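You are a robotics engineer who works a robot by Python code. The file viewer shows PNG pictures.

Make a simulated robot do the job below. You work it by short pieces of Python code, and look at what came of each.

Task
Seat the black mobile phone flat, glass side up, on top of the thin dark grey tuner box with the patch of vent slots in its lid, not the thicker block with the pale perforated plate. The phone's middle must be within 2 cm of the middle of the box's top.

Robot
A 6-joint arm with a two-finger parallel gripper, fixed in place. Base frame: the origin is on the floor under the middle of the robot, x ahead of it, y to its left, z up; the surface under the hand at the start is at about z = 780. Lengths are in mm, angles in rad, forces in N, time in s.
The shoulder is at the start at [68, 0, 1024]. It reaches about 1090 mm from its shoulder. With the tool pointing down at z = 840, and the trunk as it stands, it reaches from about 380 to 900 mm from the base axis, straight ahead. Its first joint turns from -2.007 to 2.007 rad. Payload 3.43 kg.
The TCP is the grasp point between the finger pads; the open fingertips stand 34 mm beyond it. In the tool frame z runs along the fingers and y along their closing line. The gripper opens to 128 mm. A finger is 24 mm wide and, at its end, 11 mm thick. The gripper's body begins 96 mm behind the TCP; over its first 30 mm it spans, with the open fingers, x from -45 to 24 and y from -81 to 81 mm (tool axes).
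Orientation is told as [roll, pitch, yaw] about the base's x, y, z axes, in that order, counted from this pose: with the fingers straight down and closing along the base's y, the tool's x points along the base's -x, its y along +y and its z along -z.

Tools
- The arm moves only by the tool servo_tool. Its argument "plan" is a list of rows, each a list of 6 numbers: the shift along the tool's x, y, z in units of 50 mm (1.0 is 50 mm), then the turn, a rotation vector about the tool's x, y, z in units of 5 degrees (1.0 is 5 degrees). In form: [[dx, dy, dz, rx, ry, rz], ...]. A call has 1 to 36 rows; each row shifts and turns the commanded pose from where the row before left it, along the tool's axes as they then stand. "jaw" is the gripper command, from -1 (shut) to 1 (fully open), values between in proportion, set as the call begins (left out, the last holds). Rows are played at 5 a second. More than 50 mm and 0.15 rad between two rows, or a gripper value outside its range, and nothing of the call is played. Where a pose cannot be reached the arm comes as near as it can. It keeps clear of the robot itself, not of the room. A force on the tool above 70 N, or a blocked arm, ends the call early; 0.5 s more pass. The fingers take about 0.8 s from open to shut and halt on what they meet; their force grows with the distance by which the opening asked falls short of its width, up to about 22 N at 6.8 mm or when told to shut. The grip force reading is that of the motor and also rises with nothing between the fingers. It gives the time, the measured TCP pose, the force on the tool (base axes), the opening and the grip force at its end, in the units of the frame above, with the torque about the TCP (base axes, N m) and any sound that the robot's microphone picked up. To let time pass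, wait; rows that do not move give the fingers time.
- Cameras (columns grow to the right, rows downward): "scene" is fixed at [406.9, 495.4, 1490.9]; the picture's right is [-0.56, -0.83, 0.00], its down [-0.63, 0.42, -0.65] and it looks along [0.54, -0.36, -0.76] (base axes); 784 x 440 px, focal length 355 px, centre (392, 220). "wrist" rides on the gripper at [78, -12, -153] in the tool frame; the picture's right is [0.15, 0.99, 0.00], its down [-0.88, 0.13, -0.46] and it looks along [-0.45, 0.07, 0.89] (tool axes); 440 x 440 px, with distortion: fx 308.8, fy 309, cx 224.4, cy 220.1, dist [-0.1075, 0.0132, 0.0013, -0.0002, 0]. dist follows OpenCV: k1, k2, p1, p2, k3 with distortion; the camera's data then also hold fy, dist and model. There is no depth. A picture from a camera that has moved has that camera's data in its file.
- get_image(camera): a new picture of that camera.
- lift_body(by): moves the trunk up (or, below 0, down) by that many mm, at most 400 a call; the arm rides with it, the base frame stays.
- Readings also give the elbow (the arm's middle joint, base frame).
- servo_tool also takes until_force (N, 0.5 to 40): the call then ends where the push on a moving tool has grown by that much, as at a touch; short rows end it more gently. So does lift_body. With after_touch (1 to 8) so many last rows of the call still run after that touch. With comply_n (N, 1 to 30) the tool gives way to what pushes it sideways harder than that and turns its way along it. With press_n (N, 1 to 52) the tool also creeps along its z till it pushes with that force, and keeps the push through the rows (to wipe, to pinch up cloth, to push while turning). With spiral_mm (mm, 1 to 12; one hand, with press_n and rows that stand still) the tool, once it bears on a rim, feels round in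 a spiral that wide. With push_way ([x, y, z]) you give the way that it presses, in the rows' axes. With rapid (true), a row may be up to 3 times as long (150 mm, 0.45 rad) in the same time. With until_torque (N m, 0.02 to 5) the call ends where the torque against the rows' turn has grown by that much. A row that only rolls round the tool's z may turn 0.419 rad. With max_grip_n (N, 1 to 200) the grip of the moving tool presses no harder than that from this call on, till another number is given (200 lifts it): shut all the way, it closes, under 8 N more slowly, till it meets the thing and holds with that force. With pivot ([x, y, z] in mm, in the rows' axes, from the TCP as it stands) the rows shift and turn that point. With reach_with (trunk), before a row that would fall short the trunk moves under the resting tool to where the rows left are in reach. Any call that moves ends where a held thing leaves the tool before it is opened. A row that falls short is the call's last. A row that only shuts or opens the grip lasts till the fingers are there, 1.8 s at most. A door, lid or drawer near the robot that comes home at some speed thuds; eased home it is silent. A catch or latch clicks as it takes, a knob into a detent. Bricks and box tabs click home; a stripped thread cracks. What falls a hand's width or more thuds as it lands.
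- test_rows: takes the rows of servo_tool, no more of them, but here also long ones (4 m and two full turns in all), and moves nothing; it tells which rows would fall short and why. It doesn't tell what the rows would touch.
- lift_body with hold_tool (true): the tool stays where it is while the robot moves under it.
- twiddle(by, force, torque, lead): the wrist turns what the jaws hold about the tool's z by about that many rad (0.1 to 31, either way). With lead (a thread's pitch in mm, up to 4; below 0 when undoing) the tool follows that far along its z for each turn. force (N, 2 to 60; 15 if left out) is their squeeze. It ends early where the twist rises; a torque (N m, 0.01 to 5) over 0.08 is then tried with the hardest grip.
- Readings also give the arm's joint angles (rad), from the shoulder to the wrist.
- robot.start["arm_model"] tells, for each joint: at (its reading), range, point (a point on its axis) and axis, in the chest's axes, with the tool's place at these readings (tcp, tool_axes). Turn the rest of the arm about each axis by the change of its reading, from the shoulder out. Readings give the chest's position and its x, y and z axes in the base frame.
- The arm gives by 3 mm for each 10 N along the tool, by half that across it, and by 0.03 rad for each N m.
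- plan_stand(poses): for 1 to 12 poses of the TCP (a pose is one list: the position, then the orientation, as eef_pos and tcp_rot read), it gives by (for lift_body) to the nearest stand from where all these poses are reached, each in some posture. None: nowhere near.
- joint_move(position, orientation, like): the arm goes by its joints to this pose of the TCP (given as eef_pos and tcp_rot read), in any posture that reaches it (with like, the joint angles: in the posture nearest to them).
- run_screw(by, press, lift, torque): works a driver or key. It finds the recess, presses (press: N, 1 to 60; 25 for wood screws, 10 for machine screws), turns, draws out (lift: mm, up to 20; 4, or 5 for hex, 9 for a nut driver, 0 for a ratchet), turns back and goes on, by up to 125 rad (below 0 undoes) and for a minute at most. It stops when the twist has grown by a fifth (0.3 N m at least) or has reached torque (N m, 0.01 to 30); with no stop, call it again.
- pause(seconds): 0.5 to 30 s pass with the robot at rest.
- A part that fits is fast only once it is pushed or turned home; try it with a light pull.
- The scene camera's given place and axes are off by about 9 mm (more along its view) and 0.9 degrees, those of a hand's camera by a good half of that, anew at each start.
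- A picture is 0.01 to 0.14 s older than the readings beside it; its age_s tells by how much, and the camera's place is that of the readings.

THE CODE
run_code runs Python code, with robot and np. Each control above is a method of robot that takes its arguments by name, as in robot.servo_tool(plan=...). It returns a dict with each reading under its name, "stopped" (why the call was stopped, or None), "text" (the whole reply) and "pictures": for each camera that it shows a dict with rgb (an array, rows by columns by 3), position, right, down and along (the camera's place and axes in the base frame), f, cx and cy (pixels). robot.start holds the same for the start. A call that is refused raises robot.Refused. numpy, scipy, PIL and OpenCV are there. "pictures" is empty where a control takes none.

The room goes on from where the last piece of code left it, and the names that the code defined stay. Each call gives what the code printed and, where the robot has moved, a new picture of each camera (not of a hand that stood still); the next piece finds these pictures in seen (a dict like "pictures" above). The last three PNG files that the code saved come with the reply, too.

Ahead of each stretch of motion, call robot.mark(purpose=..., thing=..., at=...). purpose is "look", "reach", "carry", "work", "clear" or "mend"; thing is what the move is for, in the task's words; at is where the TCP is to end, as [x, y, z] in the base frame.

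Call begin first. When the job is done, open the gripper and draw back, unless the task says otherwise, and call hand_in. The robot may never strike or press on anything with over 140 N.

Request:
begin()

```text
The code runs in /workdir/runs/start0.
time_s: 0.0
eef_pos: [567.9, -321.6, 979.1]
tcp_rot: [-0.002, 0.003, -0.002]
contact_force: [0.5, 0.2, -0.5]
torque: [0.02, 0.01, -0.02]
gripper_width: 128.1
grasp_force: 0.0
joint angles: [0.578, 0.394, 0.0, 1.67, 0.003, 1.072, -0.579]
elbow: [235.8, -109.5, 1398.6]
trunk travel left (down, up): [-539.0, 251.0]
chest position: [74.3, 0.2, 1024.3]
chest axes: [[1.0, -0.0002, -0.0059], [0.0002, 1.0, -0.0005], [0.0059, 0.0005, 1.0]]
at 0 s; pictures: scene, wrist
```

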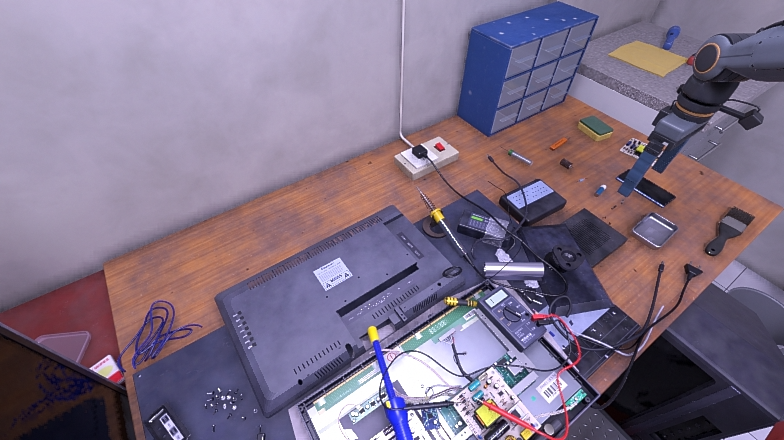

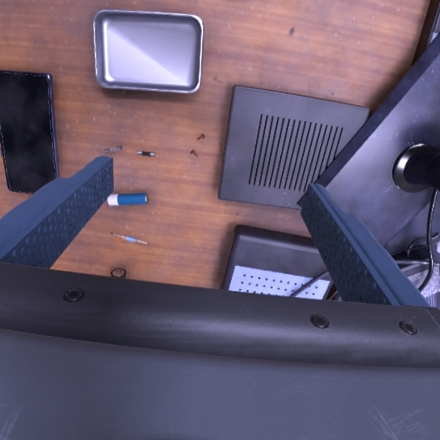

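```python
from PIL import Image
import cv2
st=robot.start
print({k:v for k,v in st.items() if k not in('pictures',)})
for c,p in st['pictures'].items():
    print(c,{k:v for k,v in p.items() if k!='rgb'})
S0=st['pictures']['scene'];W0=st['pictures']['wrist']
Image.fromarray(S0['rgb']).crop((480,110,784,330)).resize((1520,1100),Image.BICUBIC).save('s.png')
Image.fromarray(W0['rgb']).resize((1320,1320),Image.BICUBIC).save('w.png')
```

```text
{'stopped': None, 'text': 'time_s: 0.0\neef_pos: [567.9, -321.6, 979.1]\ntcp_rot: [-0.002, 0.003, -0.002]\ncontact_force: [0.5, 0.2, -0.5]\ntorque: [0.02, 0.01, -0.02]\ngripper_width: 128.1\ngrasp_force: 0.0\njoint angles: [0.578, 0.394, 0.0, 1.67, 0.003, 1.072, -0.579]\nelbow: [235.8, -109.5, 1398.6]\ntrunk travel left (down, up): [-539.0, 251.0]\nchest position: [74.3, 0.2, 1024.3]\nchest axes: [[1.0, -0.0002, -0.0059], [0.0002, 1.0, -0.0005], [0.0059, 0.0005, 1.0]]', 'time_s': 0.0, 'eef_pos': [567.9, -321.6, 979.1], 'tcp_rot': [-0.002, 0.003, -0.002], 'contact_force': [0.5, 0.2, -0.5], 'torque': [0.02, 0.01, -0.02], 'gripper_width': 128.1, 'grasp_force': 0.0, 'joint angles': [0.578, 0.394, 0.0, 1.67, 0.003, 1.072, -0.579], 'elbow': [235.8, -109.5, 1398.6], 'trunk travel left (down, up)': [-539.0, 251.0], 'chest position': [74.3, 0.2, 1024.3], 'chest axes': [[1.0, -0.0002, -0.0059], [0.0002, 1.0, -0.0005], [0.0059, 0.0005, 1.0]], 'arm_model': {'at': [0.5777, 0.39497, 0.0, 1.67063, 0.00297, 1.07198, -0.57893], 'range': [[-1.95477, 1.95477], [-0.31416, 2.70526], [0.0, 0.0], [0.03491, 2.56563], [-2.86234, 2.86234], [-2.00713, 2.00713], [-3.00197, 3.00197]], 'point': [[-5.5, -0.4, -100.9], [-6.1, -0.5, -0.9], [33.8, -27.0, 115.6], [158.8, -109.6, 371.9], [274.4, -184.8, 344.9], [485.8, -322.0, 210.5], [486.6, -322.0, 140.5]], 'axis': [[0.0059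, 0.0005, -1.0], [0.546, 0.8377, 0.0036], [0.0, 0.0, 0.0], [0.546, 0.8377, 0.0036], [0.7401, -0.4804, -0.4706], [0.5472, 0.837, 0.0062], [0.0108, 0.0003, -0.9999]], 'slides': [False, False, False, False, False, False, False], 'tcp': [488.5, -321.9, -40.5], 'tool_axes': [[-0.9999, 0.0002, -0.0108], [0.0002, 1.0, 0.0003], [0.0108, 0.0003, -0.9999]]}}
scene {'position': array([ 406.9,  495.4, 1490.9]), 'right': array([-0.5554, -0.8316,  0.    ]), 'down': array([-0.6332,  0.4229, -0.6482]), 'along': array([ 0.539 , -0.36  , -0.7615]), 'f': 354.9, 'cx': 392.0, 'cy': 220.0, 'age_s': 0.128}
wrist {'position': array([ 490.1, -333.8, 1134.2]), 'right': array([-1.475e-01,  9.891e-01, -3.000e-04]), 'down': array([0.8807, 0.1315, 0.4549]), 'along': array([ 0.45  ,  0.0669, -0.8905]), 'f': 308.8, 'cx': 224.4, 'cy': 220.1, 'fy': 309.0, 'dist': array([-0.1075,  0.0132,  0.0013, -0.0002,  0.    ]), 'model': 'radial', 'age_s': 0.107}
at 0 s; pictures: s.png, w.png
```

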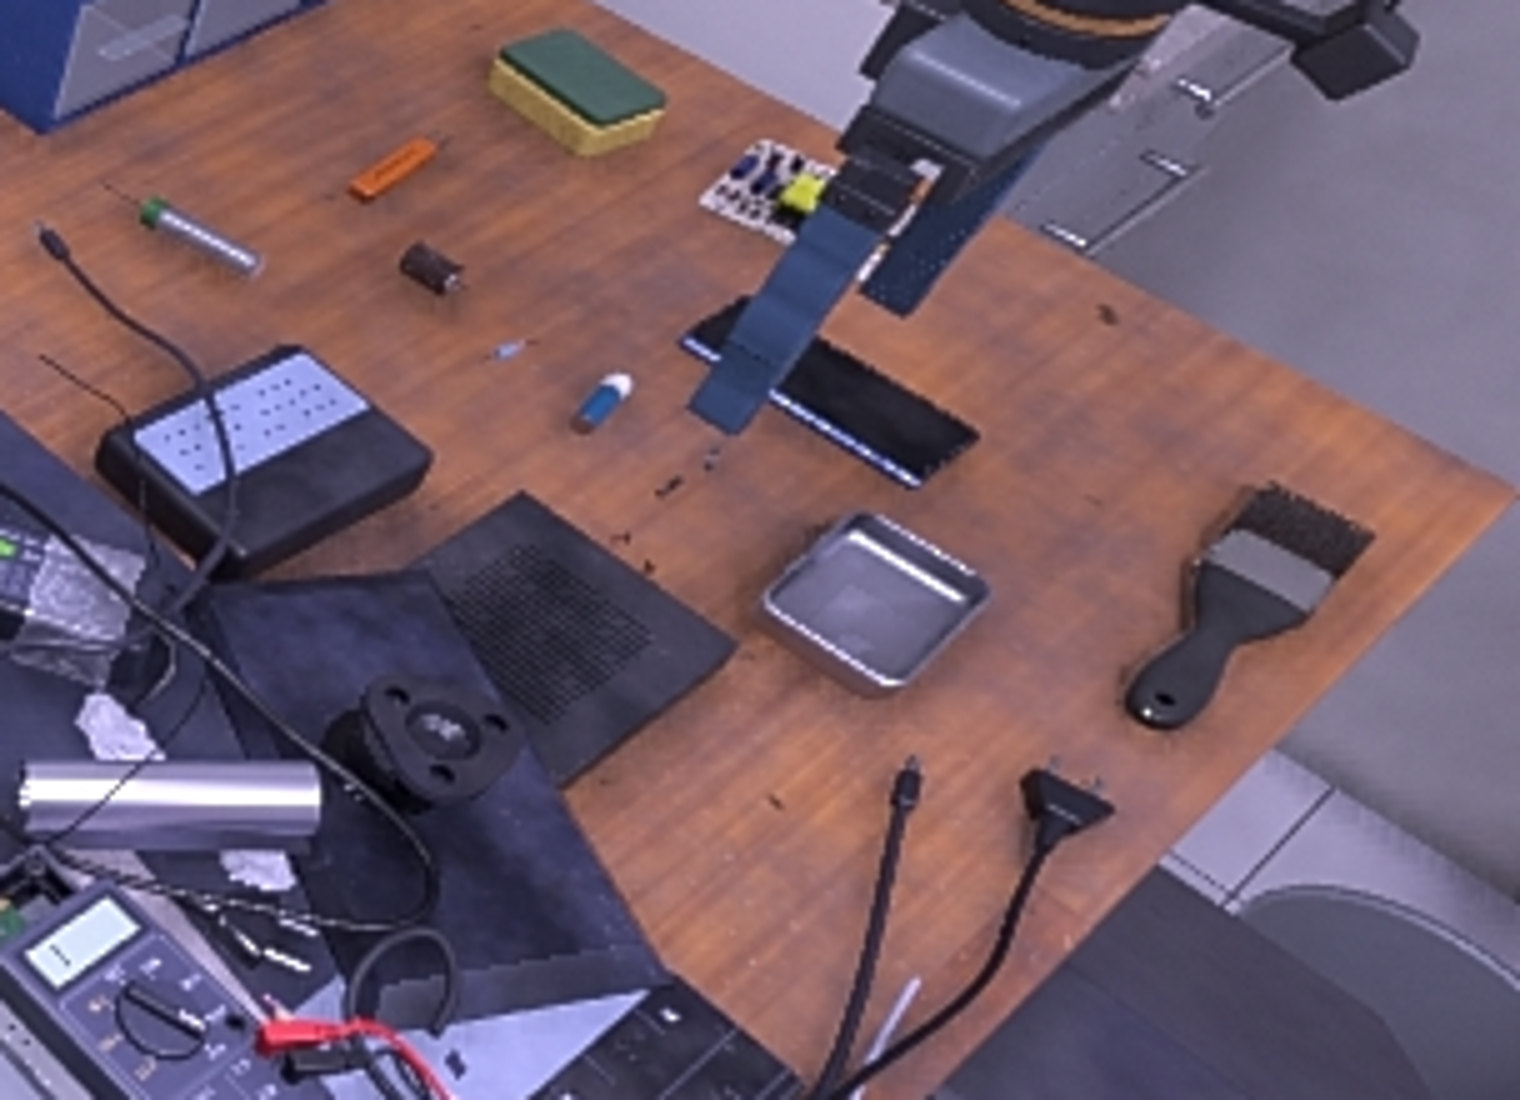

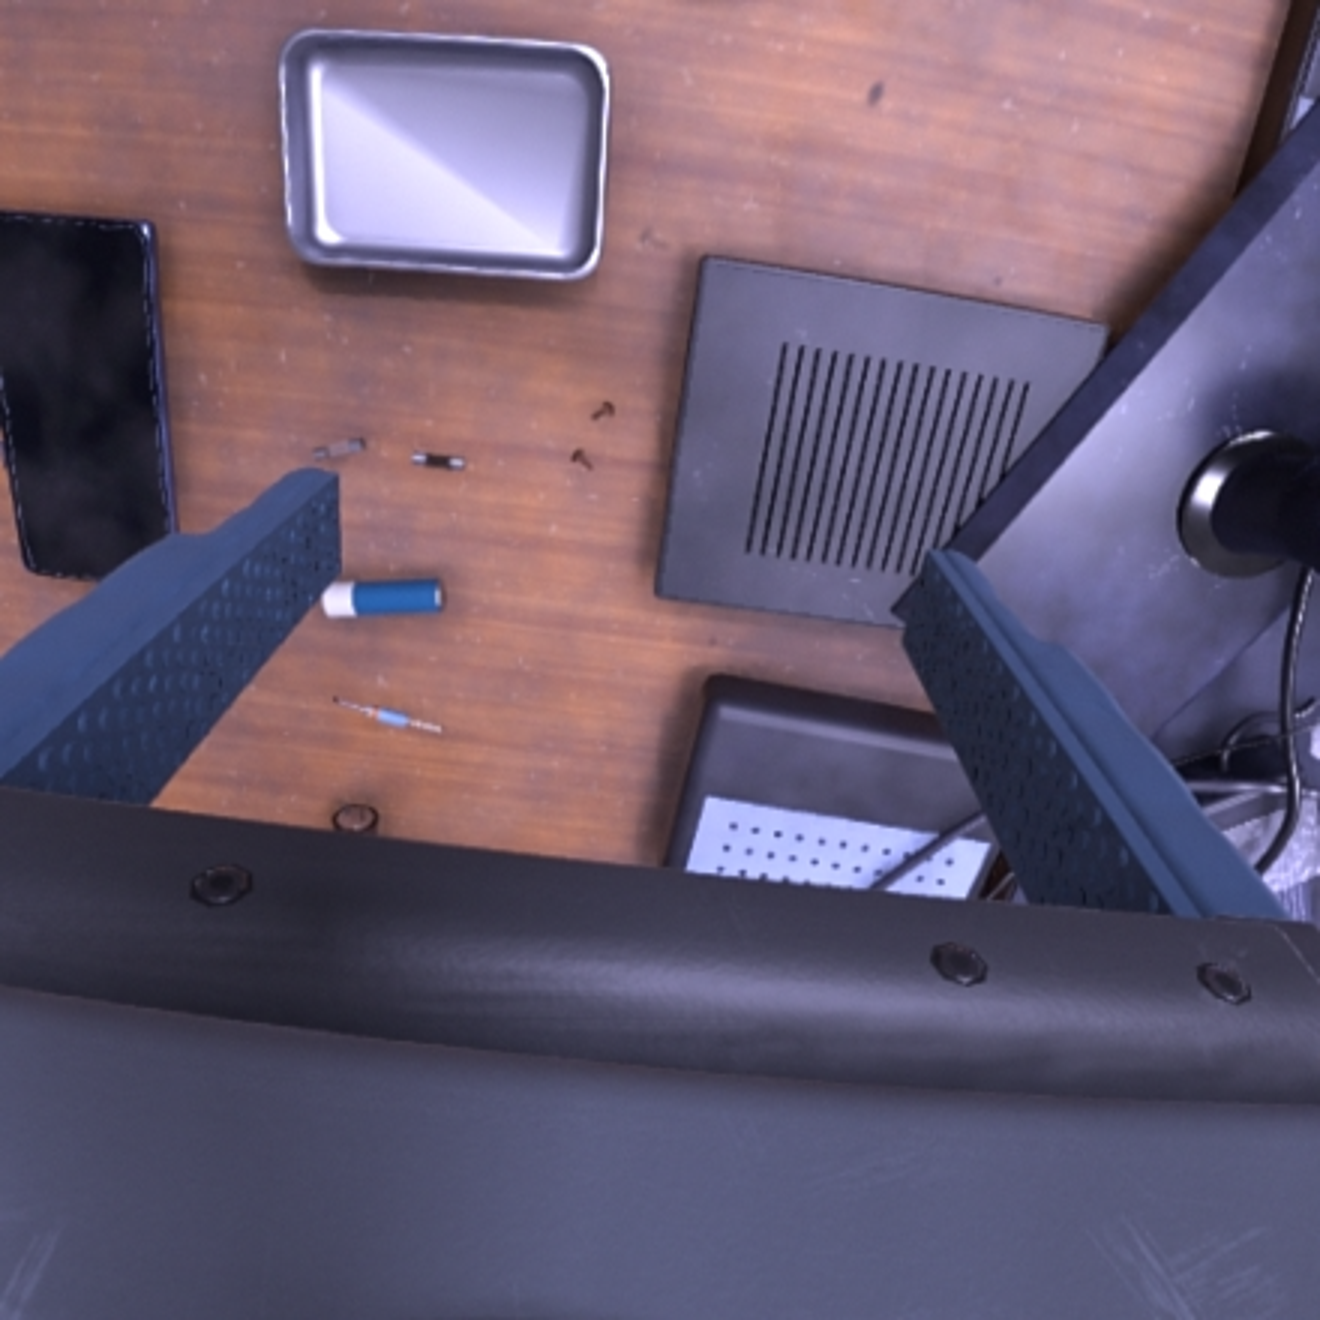

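```python
def ray(p,u,v):
    if 'dist' in p:
        K=np.array([[p['f'],0,p['cx']],[0,p['fy'],p['cy']],[0,0,1]])
        x,y=cv2.undistortPointsIter(np.array([[[u,v]]],float),K,np.array(p['dist']),None,None,(3,50,1e-9))[0,0]
    else:
        x=(u-p['cx'])/p['f'];y=(v-p['cy'])/p['f']
    d=np.array(p['along'])+x*np.array(p['right'])+y*np.array(p['down'])
    return np.array(p['position'],float),d/np.linalg.norm(d)
def onz(p,u,v,z):
    o,d=ray(p,u,v);return o+d*(z-o[2])/d[2]
def proj(p,P):
    q=np.array(P,float)-p['position']
    x,y,z=q@p['right'],q@p['down'],q@p['along'];x/=z;y/=z
    if 'dist' in p:
        k1,k2,p1,p2,k3=p['dist'];r2=x*x+y*y;s=1+k1*r2+k2*r2*r2
        x,y=x*s+2*p1*x*y+p2*(r2+2*x*x),y*s+p1*(r2+2*y*y)+2*p2*x*y
    return np.array([p['cx']+p['f']*x,p['cy']+p.get('fy',p['f'])*y])
def tri(*obs):
    A=np.zeros((3,3));b=np.zeros(3);R=[]
    for p,u,v in obs:
        o,d=ray(p,u,v);M=np.eye(3)-np.outer(d,d);A+=M;b+=M@o;R.append((o,M))
    P=np.linalg.solve(A,b);return P,[round(float(np.linalg.norm(M@(P-o))),1) for o,M in R]
np.set_printoptions(precision=1,suppress=True)
s=lambda x,y:(S0,480+x/5-.5,110+y/5-.5)
w=lambda x,y:(W0,x/3-.5,y/3-.5)
pairs={'box near-right':(s(737,645),w(706,256)),'box far-right':(s(522,490),w(657,595)),'box near-left':(s(560,787),w(1110,326)),
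'phone near-left':(s(917,484),w(153,221)),'phone far left':(s(682,340),w(178,580)),'plate corner':(s(428,570),w(892,608)),
'screw1':(s(648,567),w(603,410)),'screw2':(s(621,538),w(581,459)),'diode':(s(669,487),w(438,461)),'res':(s(509,349),w(393,717)),'spot':(s(775,801),w(876,94)),'glue':(s(620,383),w(338,599))}
for k,(a,b) in pairs.items():
    P,e=tri(a,b);print(k,P,e,'wrist@780',onz(*b,780),'scene@780',onz(*a,780))
for k,b in {'phone far right':w(25,572),'phone right edge':w(0,410),'phone near edge':w(0,212),'plate edge':w(1320,100)}.items():print(k,onz(*b,789))
for k,a in {'phone near right':s(980,434),'phone far right':s(745,296)}.items():print(k,onz(*a,789))
Image.fromarray(S0['rgb']).crop((500,190,660,330)).resize((1440,1260),Image.BICUBIC).point(lambda v:int(255*(v/255)**0.6)).save('s.png')
Image.fromarray(W0['rgb']).crop((200,0,440,280)).resize((1200,1400),Image.BICUBIC).point(lambda v:int(255*(v/255)**0.7)).save('w.png')
```

```text
box near-right [ 520.3 -318.   763.4] [13.2, 13.2] wrist@780 [ 506.4 -320.1  780. ] scene@780 [ 530.6 -298.7  780. ]
box far-right [ 657.3 -318.4  758.4] [8.0, 8.0] wrist@780 [ 639.4 -319.   780. ] scene@780 [ 658.1 -298.2  780. ]
box near-left [ 516.9 -160.7  770.7] [11.5, 11.5] wrist@780 [ 505.1 -166.6  780. ] scene@780 [ 527.  -152.1  780. ]
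phone near-left [ 536.2 -543.4  735.4] [13.8, 13.8] wrist@780 [ 518.9 -521.4  780. ] scene@780 [ 541.6 -480.6  780. ]
phone far left [ 698.7 -556.3  718.3] [6.6, 6.6] wrist@780 [ 661.5 -521.3  780. ] scene@780 [ 681.8 -476.8  780. ]
plate corner [ 643.9 -216.7  769.4] [8.5, 8.5] wrist@780 [ 630.5 -220.7  780. ] scene@780 [ 649.3 -209.5  780. ]
screw1 [ 586.6 -351.7  738.3] [10.5, 10.5] wrist@780 [ 566.8 -350.   780. ] scene@780 [ 586.8 -306.8  780. ]
screw2 [ 609.  -359.1  736.6] [9.8, 9.8] wrist@780 [ 587.  -356.2  780. ] scene@780 [ 607.  -312.6  780. ]
diode [ 620.  -423.3  730.4] [9.3, 9.3] wrist@780 [ 595.5 -411.7  780. ] scene@780 [ 615.1 -366.4  780. ]
res [ 750.5 -441.7  732.2] [4.3, 4.3] wrist@780 [ 715.1 -427.8  780. ] scene@780 [ 733.2 -386.1  780. ]
spot [ 454.8 -264.   749.8] [14.1, 14.1] wrist@780 [ 444.7 -271.5  780. ] scene@780 [ 466.  -229.5  780. ]
glue [ 689.9 -468.6  734.7] [6.8, 6.8] wrist@780 [ 660.6 -451.8  780. ] scene@780 [ 679.7 -415.1  780. ]
phone far right [ 662.6 -584.8  789. ]
phone right edge [ 593.8 -585.2  789. ]
phone near edge [ 519.8 -575.7  789. ]
plate edge [ 415.4 -119.3  789. ]
phone near right [ 541.4 -533.2  789. ]
phone far right [ 680.6 -529.7  789. ]
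at 0 s; pictures: s.png, w.png
```

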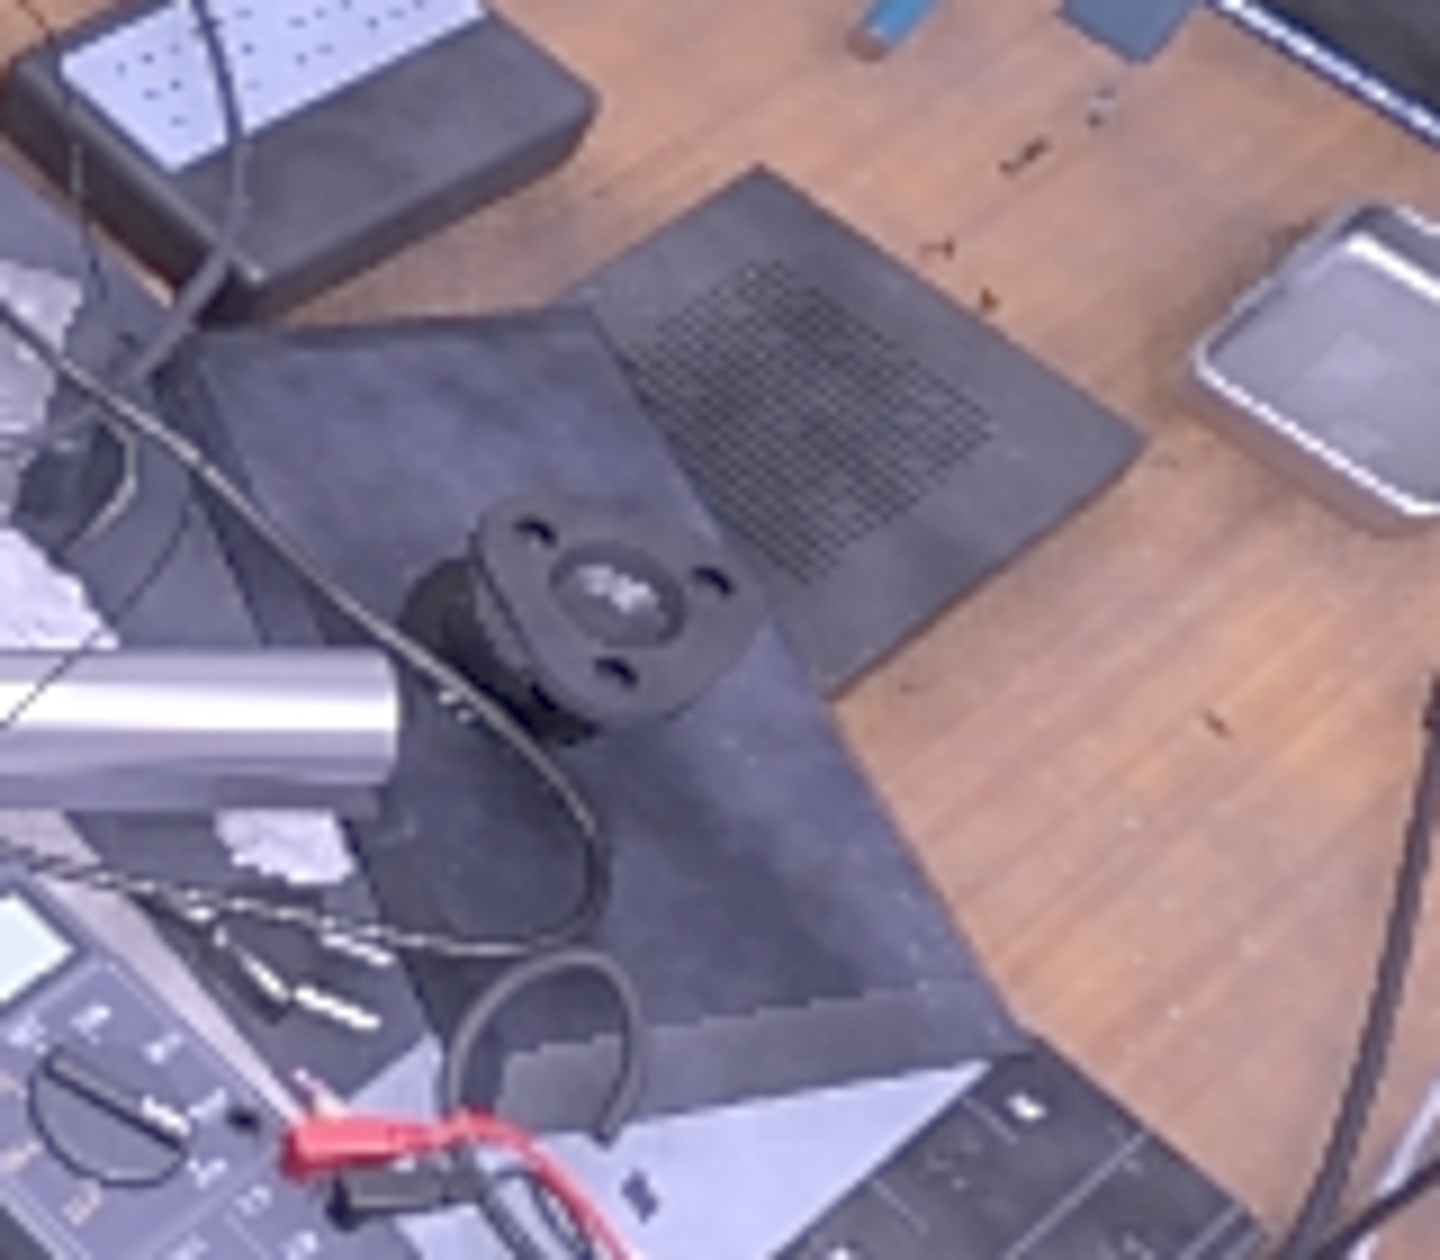

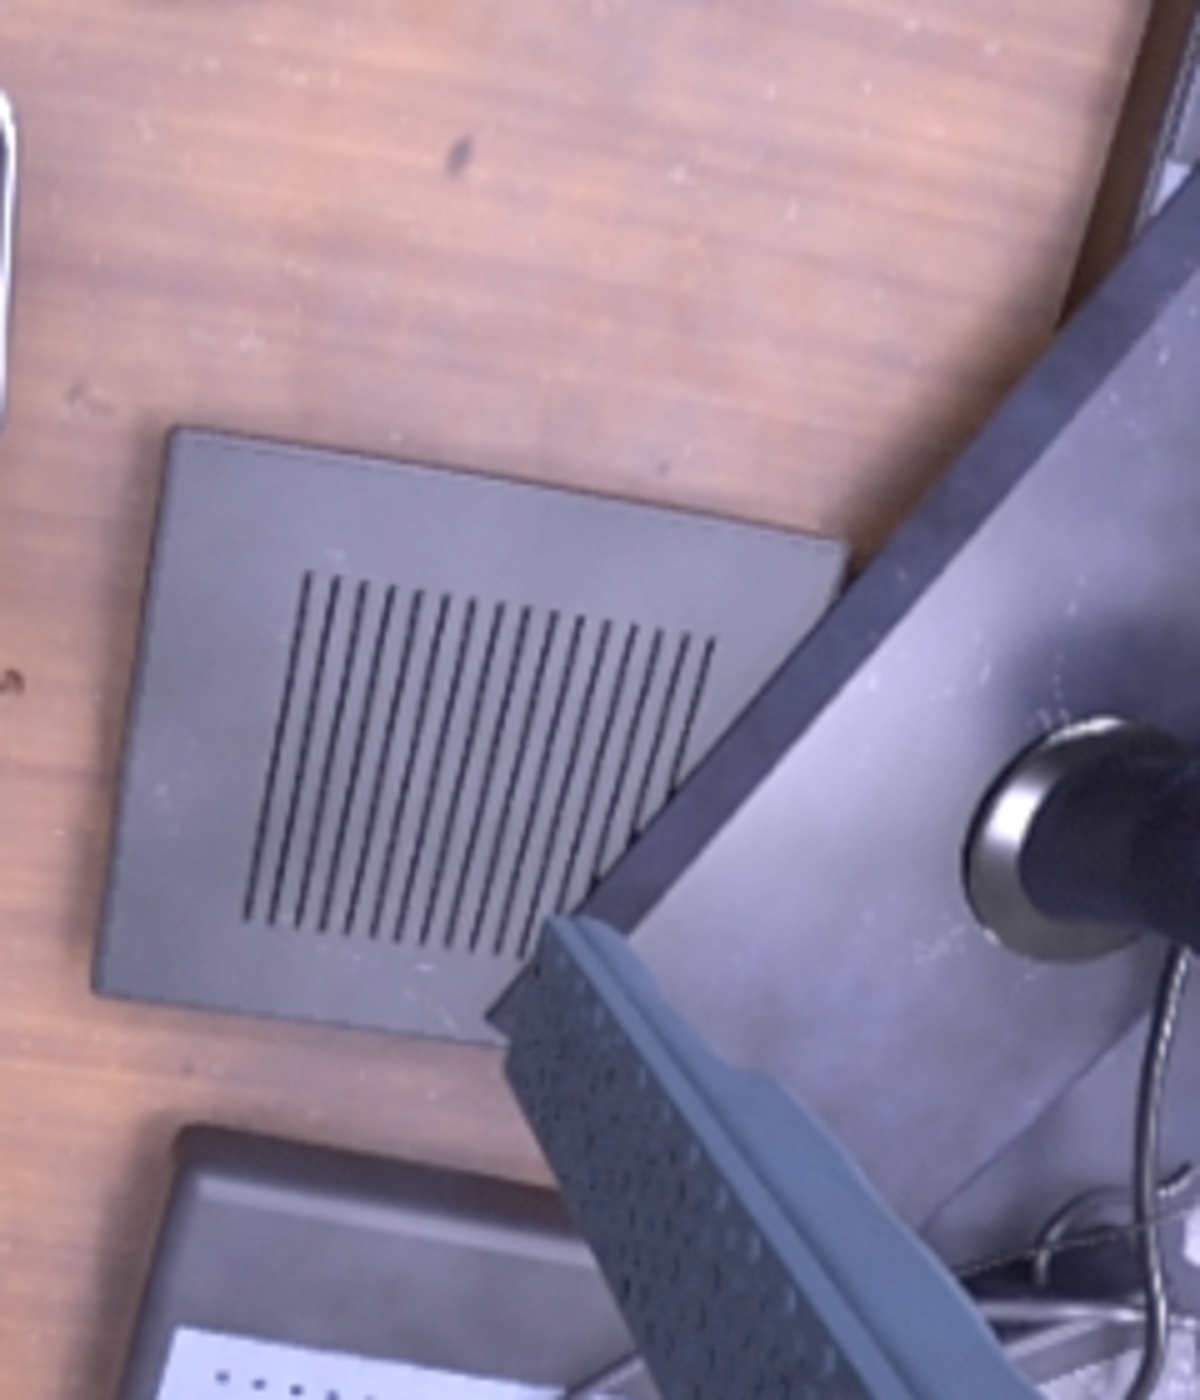

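```python
from scipy.spatial.transform import Rotation as Rot, Slerp
R0=np.diag([-1.,1,-1])
def Rof(rpy): return Rot.from_euler('xyz',rpy).as_matrix()@R0
def rows_from(poses,p,R):
    out=[]
    for q,Q in poses:
        out.append(list(R.T@(q-p)/50)+list(np.degrees(Rot.from_matrix(R.T@Q).as_rotvec())/5));p,R=q,Q
    return [[float(x) for x in r] for r in out]
def line(r,pos,rpy,n,ease=True):
    p=np.array(r['eef_pos']);R=Rof(r['tcp_rot']);sl=Slerp([0,1],Rot.from_matrix([R,Rof(rpy)]))
    t=np.arange(1,n+1)/n
    if ease:t=t*t*(3-2*t)
    return rows_from([(p+(np.array(pos)-p)*a,sl(min(a,1)).as_matrix()) for a in t],p,R)
tgt=[596,-570,870]
rows=line(st,tgt,[0,0,0],11)
print(robot.test_rows(plan=rows)['text'])
robot.mark(purpose='reach',thing='black mobile phone',at=tgt)
r=robot.servo_tool(plan=rows,jaw=0.6);print(r['text'])
```

```text
every row is in reach
time_s: 3.1
eef_pos: [596.5, -570.6, 869.4]
tcp_rot: [-0.001, -0.002, 0.002]
contact_force: [1.0, -0.2, 0.1]
torque: [-0.01, -0.03, 0.01]
gripper_width: 102.0
grasp_force: 0.1
joint angles: [0.831, 0.951, 0.0, 0.984, 0.005, 1.203, -0.833]
elbow: [316.5, -271.9, 1235.4]
joints allow a turn about the tool's z of: [3.84, -2.094]
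trunk travel left (down, up): [-539.0, 251.0]
chest position: [74.4, 0.1, 1024.3]
chest axes: [[1.0, 0.0, -0.006], [0.0, 1.0, -0.0003], [0.006, 0.0003, 1.0]]
at 3 s; pictures: scene, wrist
```

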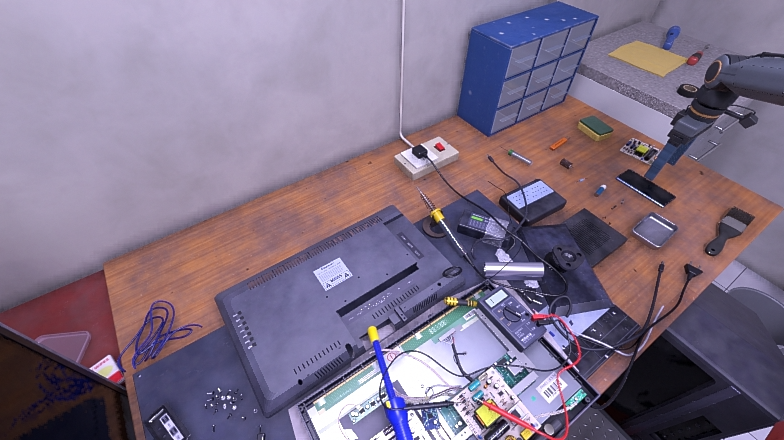

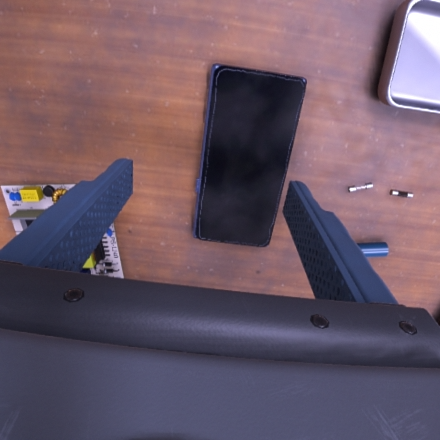

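```python
W1=seen['wrist'];S1=seen['scene'];r1=r
print({k:v for k,v in W1.items() if k!='rgb'})
def crop(p,box,k,name,g=0.7):
    im=Image.fromarray(p['rgb']).crop(box);im.resize((im.width*k,im.height*k),Image.BICUBIC).point(lambda v:int(255*(v/255)**g)).save(name)
crop(W1,(100,40,440,280),5,'a.png')
crop(W0,(0,50,240,260),6,'b.png')
crop(S1,(580,130,720,260),9,'c.png')
```

```text
{'position': array([ 518. , -581.7, 1022.9]), 'right': array([-0.1,  1. ,  0. ]), 'down': array([0.9, 0.1, 0.5]), 'along': array([ 0.5,  0.1, -0.9]), 'f': 308.8, 'cx': 224.4, 'cy': 220.1, 'fy': 309.0, 'dist': array([-0.1,  0. ,  0. , -0. ,  0. ]), 'model': 'radial', 'age_s': 0.111}
at 3 s; pictures: a.png, b.png, c.png
```

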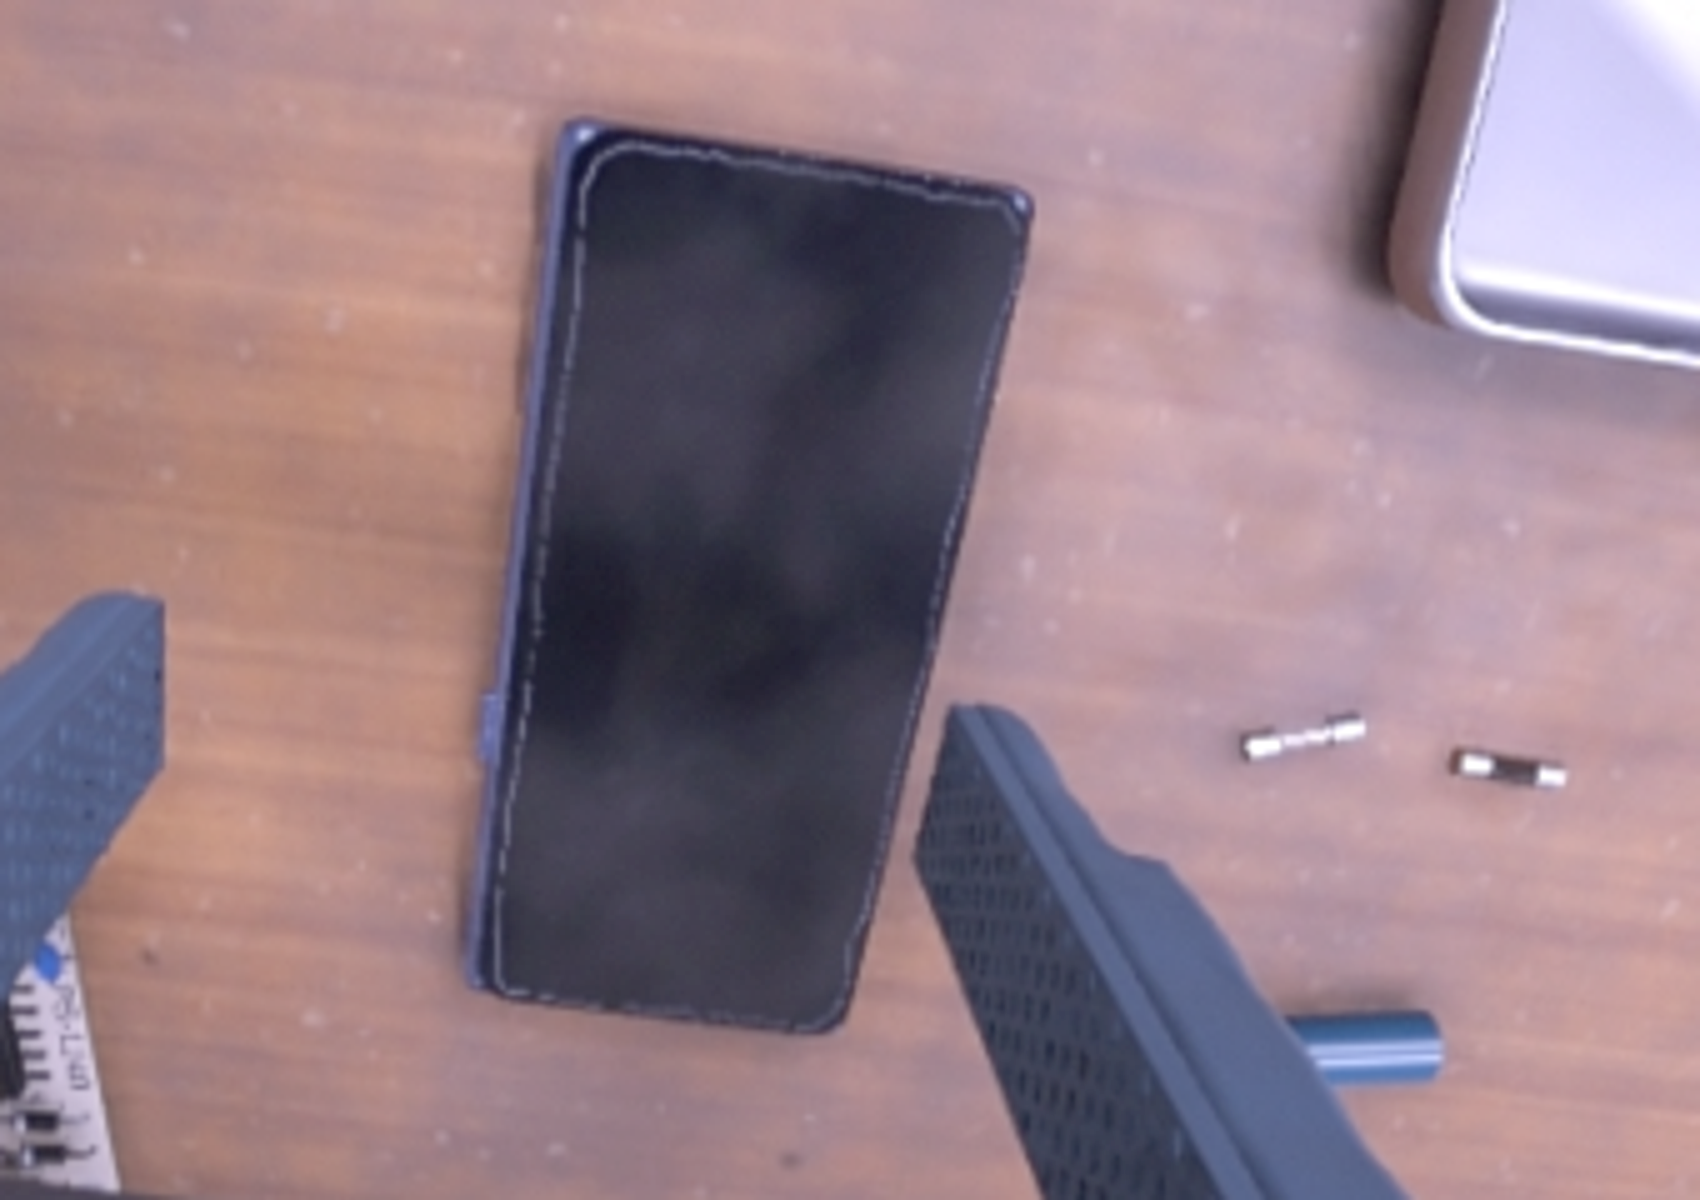

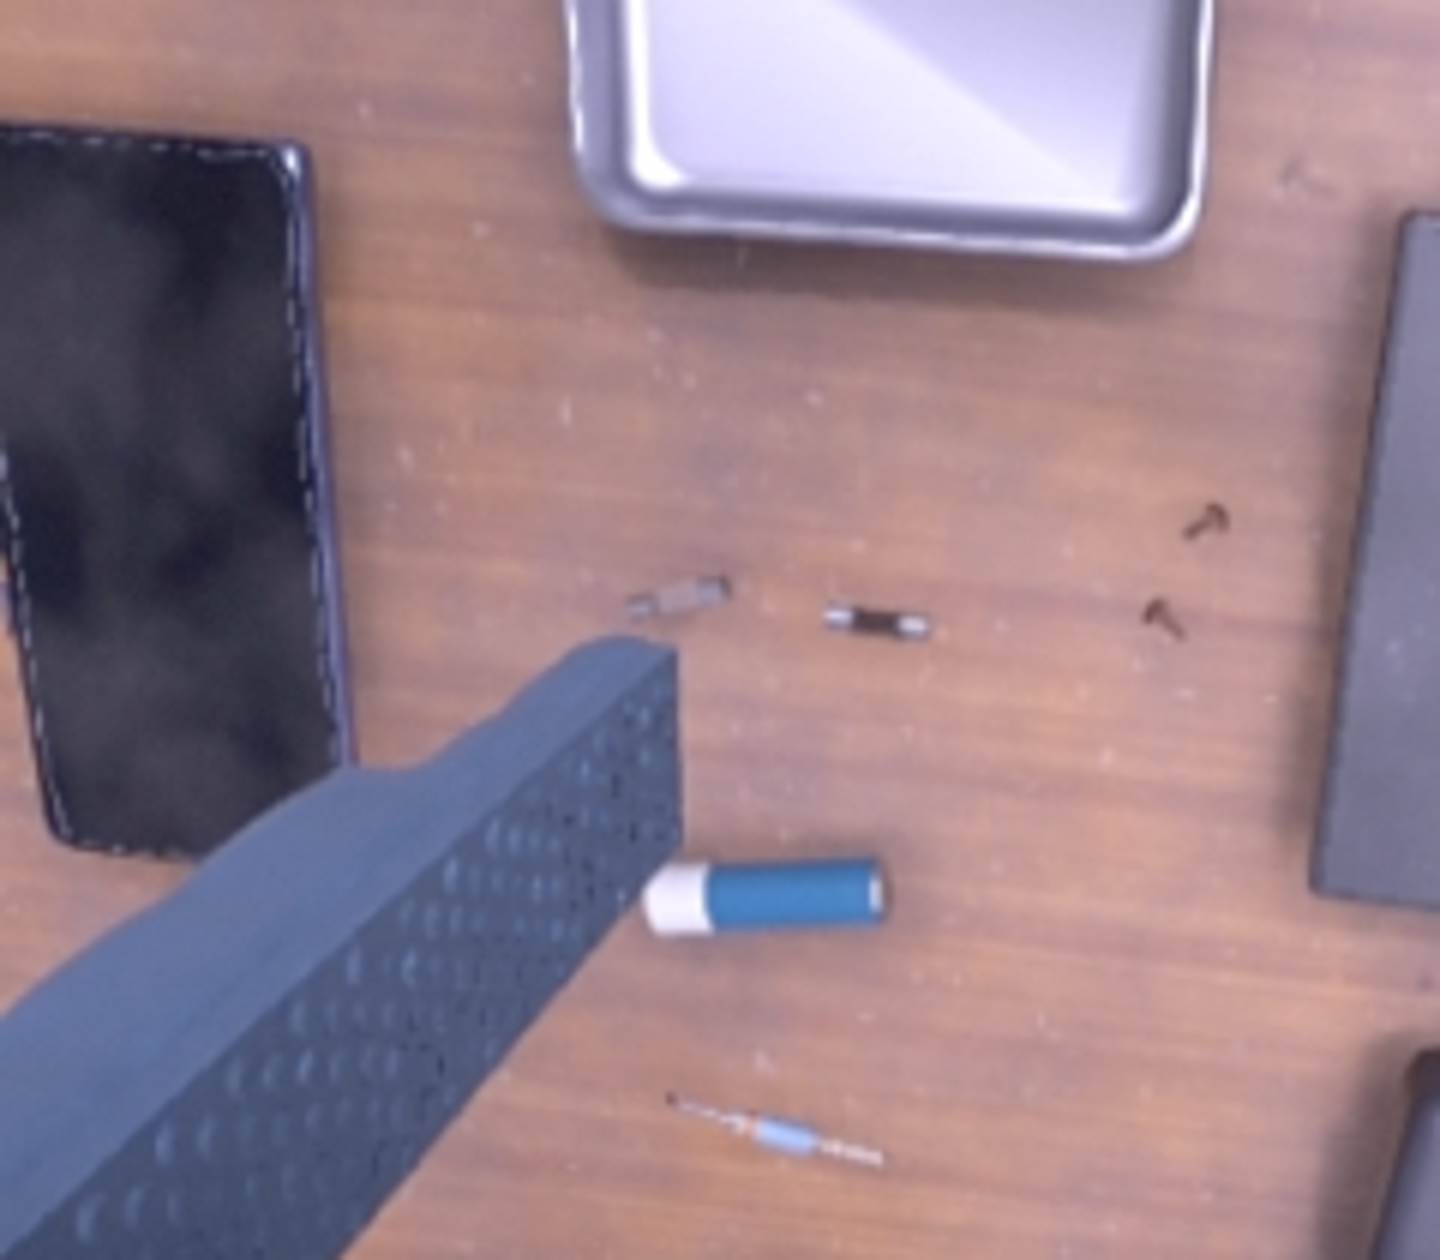

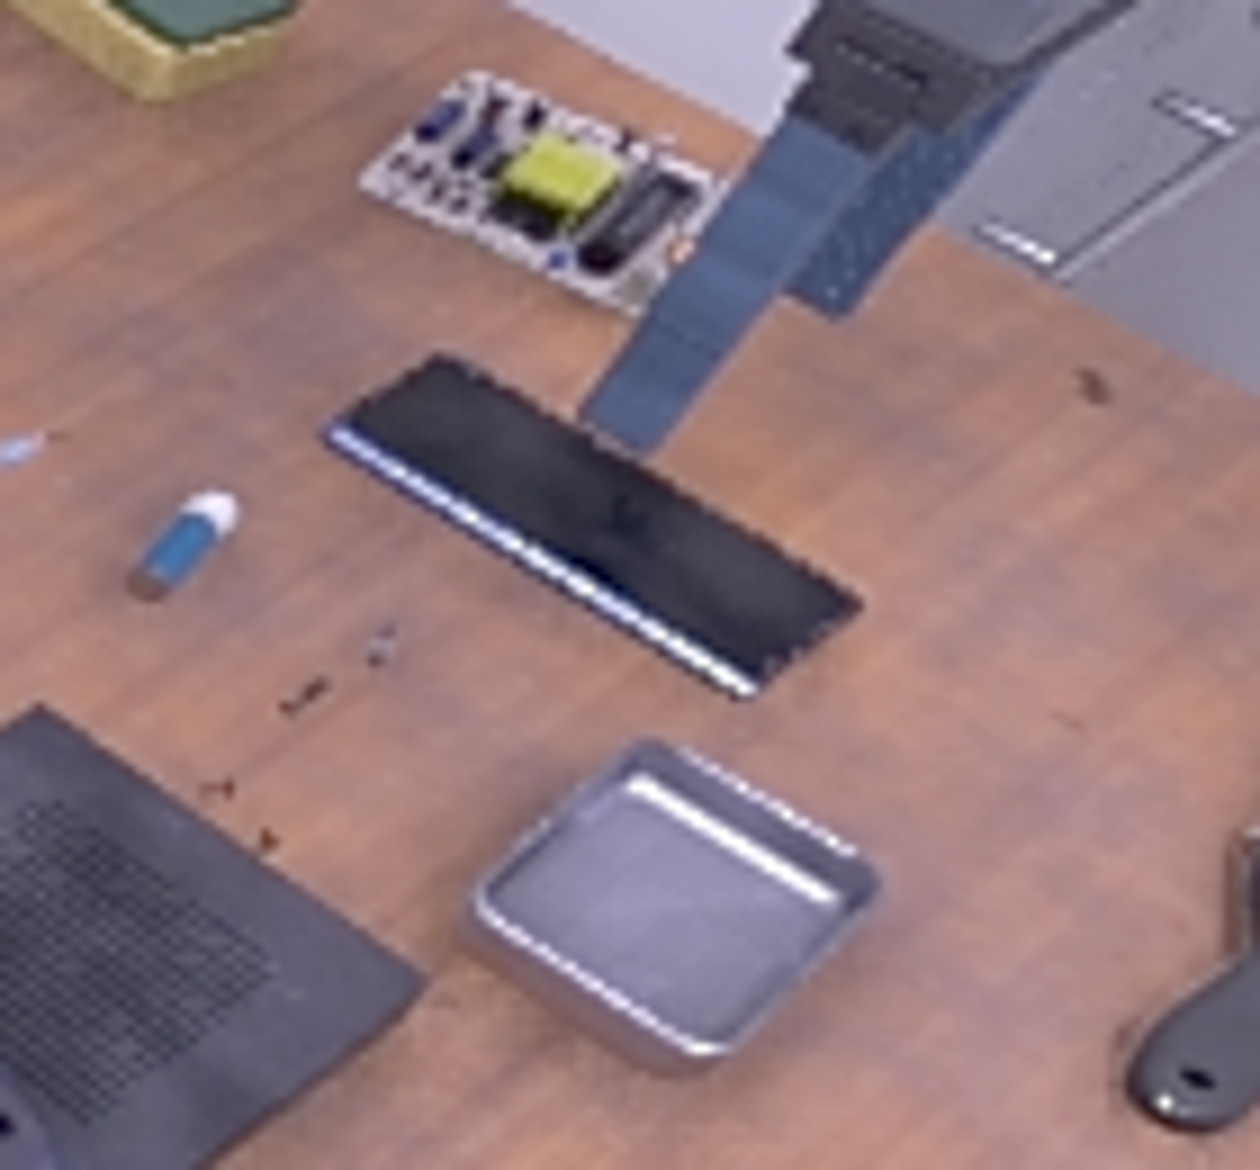

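```python
from scipy.optimize import least_squares
def mk(P,x0,y0,k): return lambda x,y:(P,x0+x/k-.5,y0+y/k-.5)
a=mk(W1,100,40,5);b=mk(W0,0,50,6);c=mk(S1,580,130,9);d=mk(W0,200,0,5);e=mk(S0,500,190,9)
pts={ # name: (height over table or None, obs)
'fuse1':(2.5,[a(1303,738),b(678,598),c(382,645)]),
'fuse2':(2.5,[a(1511,770),b(877,622),c(304,697)]),
'd1':(0,[a(1095,157),b(364,108)]),'d2':(0,[a(1196,310),b(481,228)]),'d3':(0,[a(1231,527),b(566,410)]),
'd4':(0,[a(1026,567),b(405,457)]),'d5':(0,[a(1511,526),b(813,398)]),'d6':(0,[a(1483,365),b(742,258)]),
'screw1':(2,[b(1208,521),c(267,840)]),'screw2':(2,[b(1163,617),c(218,787)]),'res':(2,[b(785,1136),s(509,349)]),
'spot':(0,[d(459,155),e(1215,722)]),
'phNL':(None,[a(1022,203),b(291,157),c(752,686)]),
'phFR':(None,[a(492,995),b(55,848),c(440,353)]),
'boxNR':(None,[d(174,428),e(1149,439)]),'boxFR':(None,[d(94,993),e(759,163)]),
'slotNR':(None,[d(309,571),e(1000,425)]),'slotFR':(None,[d(247,922),e(768,255)]),
'plate':(None,[d(486,1017),e(590,305)]),
}
for k,(h,o) in pts.items():print(k,*tri(*o[:2]))
# fingertip inner corners in tool frame
def tool2base(r,q):return np.array(r['eef_pos'])+Rof(r['tcp_rot'])@np.array(q)
fing=[(st,[12,-64,34],b(678,648)),(st,[-12,-64,34],b(682,845)),(st,[12,64,34],d(550,915)),(st,[-12,64,34],d(503,1068)),
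(r1,[12,-51,34],a(163,599)),(r1,[-12,-51,34],a(165,768)),(r1,[12,51,34],a(951,704)),(r1,[-12,51,34],a(914,860)),
(r1,[12,62,34],c(645,455)),(r1,[-12,62,34],c(578,417)),(st,[12,75,34],s(735,435)),(st,[-12,75,34],s(689,408))]
for rr,q,o in fing:print(q,proj(o[0],tool2base(rr,q)),np.array(o[1:]))
def corr(p,x):
    x=x[:6] if 'dist' in p else x[6:12]
    M=np.array([p['right'],p['down'],p['along']]).T
    q=dict(p);q['position']=p['position']+M@x[:3];M=M@Rot.from_rotvec(np.radians(x[3:6])).as_matrix()
    q['right'],q['down'],q['along']=M.T;return q
def bundle(fs=1.5):
    names=list(pts);x0=np.r_[np.zeros(12),750,np.concatenate([tri(*pts[k][1])[0] for k in names])]
    def f(x):
        res=list(x[:3]/3)+list(x[3:6]/.3)+list(x[6:9]/np.array([6,6,10]))+list(x[9:12]/.6)
        for i,k in enumerate(names):
            P=x[13+3*i:16+3*i];h,ob=pts[k]
            for p,u,v in ob:res+=list((proj(corr(p,x),P)-[u,v])/.5)
            if h is not None:res.append((P[2]-x[12]-h)/.5)
        for rr,q,(p,u,v) in fing:res+=list((proj(corr(p,x),tool2base(rr,q))-[u,v])/fs)
        return np.array(res)
    o=least_squares(f,x0,loss='soft_l1');x=o.x;sd=np.sqrt(np.diag(np.linalg.inv(o.jac.T@o.jac)))
    print('cost',o.cost,'cams',np.round(x[:12],2).tolist(),'table',x[12],sd[12])
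    for i,k in enumerate(names):print(k,x[13+3*i:16+3*i],sd[13+3*i:16+3*i])
    return x
X=bundle()
def on(o,z):return onz(corr(o[0],X),o[1],o[2],z)
for k,o in dict(NR=a(562,117),NL=a(1037,190),FL=a(843,1037),FR=a(463,992),key0=a(487,695),key1=a(482,760)).items():print(k,on(o,X[12]+7))
```

```text
fuse1 [ 595.1 -451.4  778.2] [1.3, 1.3]
fuse2 [ 594.5 -411.7  779. ] [1.3, 1.3]
d1 [ 511.1 -511.9  776.6] [1.0, 1.0]
d2 [ 530.  -490.3  775.9] [1.2, 1.2]
d3 [ 562.  -474.5  775.5] [1.1, 1.1]
d4 [ 574.3 -506.7  776. ] [1.4, 1.4]
d5 [ 553.6 -426.7  775.7] [1.3, 1.3]
d6 [ 529.7 -441.1  775.4] [1.4, 1.4]
screw1 [ 586.5 -351.2  739.1] [10.4, 10.4]
screw2 [ 608.9 -358.9  737.2] [10.1, 10.1]
res [ 750.8 -441.9  732.2] [4.0, 4.0]
spot [ 454.7 -264.2  749.6] [14.2, 14.2]
phNL [ 519.9 -522.7  783.4] [1.6, 1.6]
phFR [ 662.2 -584.5  786.6] [2.1, 2.1]
boxNR [ 520.4 -318.6  763.9] [13.0, 13.0]
boxFR [ 657.6 -318.6  757.8] [7.7, 7.7]
slotNR [ 546.5 -283.2  766.6] [13.0, 13.0]
slotFR [ 629.8 -282.7  764.3] [8.0, 8.0]
plate [ 644.5 -216.7  769.6] [8.2, 8.2]
[12, -64, 34] [129.  165.2] [112.5 157.5]
[-12, -64, 34] [128.4 199.4] [113.2 190.3]
[12, 64, 34] [323. 193.] [309.5 182.5]
[-12, 64, 34] [313.2 224.5] [300.1 213.1]
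[12, -51, 34] [146.4 169.3] [132.1 159.3]
[-12, -51, 34] [145.2 203.5] [132.5 193.1]
[12, 51, 34] [302.7 190.7] [289.7 180.3]
[-12, 51, 34] [293.9 222.8] [282.3 211.5]
[12, 62, 34] [665.3 178.4] [651.2 180.1]
[-12, 62, 34] [656.7 173.4] [643.7 175.8]
[12, 75, 34] [640.5 194.7] [626.5 196.5]
[-12, 75, 34] [630.2 188.2] [617.3 191.1]
cost 17.810500304139037 cams [8.59, 7.12, 1.35, 0.11, 0.09, 0.59, 3.59, -1.35, -9.41, 0.13, 1.01, 0.04] table 777.1770369029567 1.239620118405282
fuse1 [ 600.  -440.8  779.7] [0.8 0.8 1.3]
fuse2 [ 599.9 -400.6  779.8] [0.9 0.9 1.3]
d1 [ 515.5 -500.5  777.2] [0.7 0.7 1.3]
d2 [ 534.6 -479.1  777.1] [0.8 0.7 1.3]
d3 [ 566.7 -463.5  777.1] [0.8 0.7 1.3]
d4 [ 578.7 -495.9  777.1] [0.8 0.7 1.3]
d5 [ 558.7 -415.5  777.2] [0.8 0.8 1.3]
d6 [ 534.6 -429.7  777.1] [0.8 0.8 1.3]
screw1 [ 571.9 -338.8  779.2] [1.  0.8 1.3]
screw2 [ 592.  -345.5  779.1] [1.1 0.9 1.3]
res [ 720.3 -419.   779.3] [1.4 1.1 1.3]
spot [ 448.8 -258.9  777.2] [1.1 0.9 1.3]
phNL [ 523.9 -511.6  784.4] [0.7 0.7 1.7]
phFR [ 666.1 -574.7  786.7] [1.2 0.7 2. ]
boxNR [ 510.8 -309.9  797.1] [1.  0.8 2.1]
boxFR [ 638.5 -309.6  796.1] [1.3 0.9 2.1]
slotNR [ 535.3 -277.3  798.3] [1.1 0.9 3.1]
slotFR [ 614.2 -277.   799.8] [1.2 0.9 2.3]
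plate [ 629.8 -216.2  800.5] [1.3 1.  2. ]
NR [ 522.1 -579.5  784.2]
NL [ 521.7 -509.9  784.2]
FL [ 667.5 -509.8  784.2]
FR [ 667.2 -579.9  784.2]
key0 [ 610.4 -581.1  784.2]
key1 [ 622.  -580.8  784.2]
at 3 s; pictures: none, as the robot has not moved
```

```python
tgt=[593.5,-545,830]
robot.mark(purpose='reach',thing='black mobile phone',at=[593.5,-545,814])
r=robot.servo_tool(plan=line(r,tgt,[0,0,0],5),jaw=0.42);print(r['text']);r2=r
```

```text
time_s: 4.5
eef_pos: [595.2, -541.8, 828.7]
tcp_rot: [-0.001, -0.001, 0.002]
contact_force: [-0.4, -0.9, -0.3]
torque: [0.0, -0.02, 0.0]
gripper_width: 90.9
grasp_force: 0.0
joint angles: [0.806, 0.93, 0.0, 1.127, 0.003, 1.08, -0.808]
elbow: [316.3, -259.9, 1241.6]
joints allow a turn about the tool's z of: [3.665, -2.094]
trunk travel left (down, up): [-539.0, 251.0]
chest position: [74.4, 0.1, 1024.3]
chest axes: [[1.0, 0.0, -0.006], [0.0, 1.0, -0.0003], [0.006, 0.0003, 1.0]]
at 4 s; pictures: scene, wrist
```

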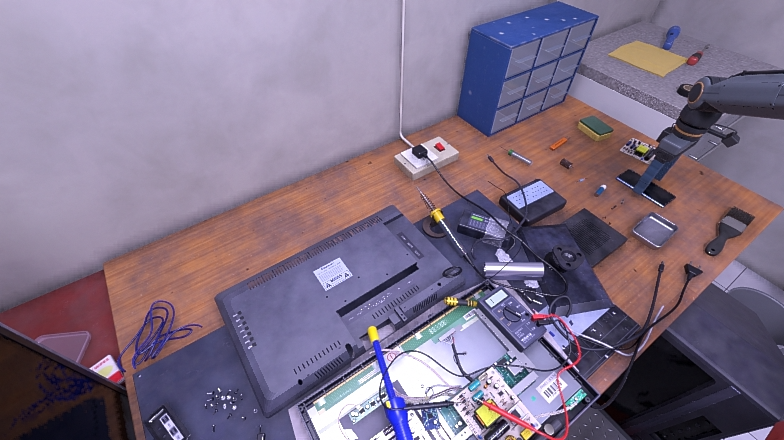

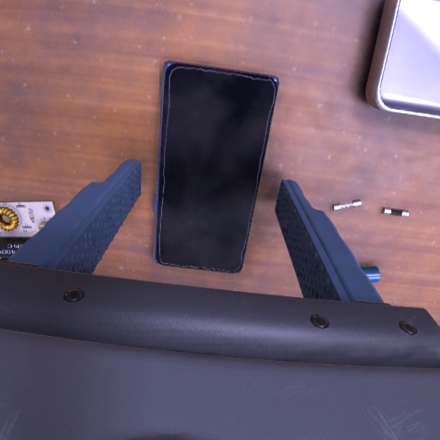

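```python
W2=seen['wrist'];S2=seen['scene']
crop(W2,(100,40,440,290),5,'a.png');crop(S2,(580,130,720,260),9,'c.png')
```

```text
at 4 s; pictures: a.png, c.png
```

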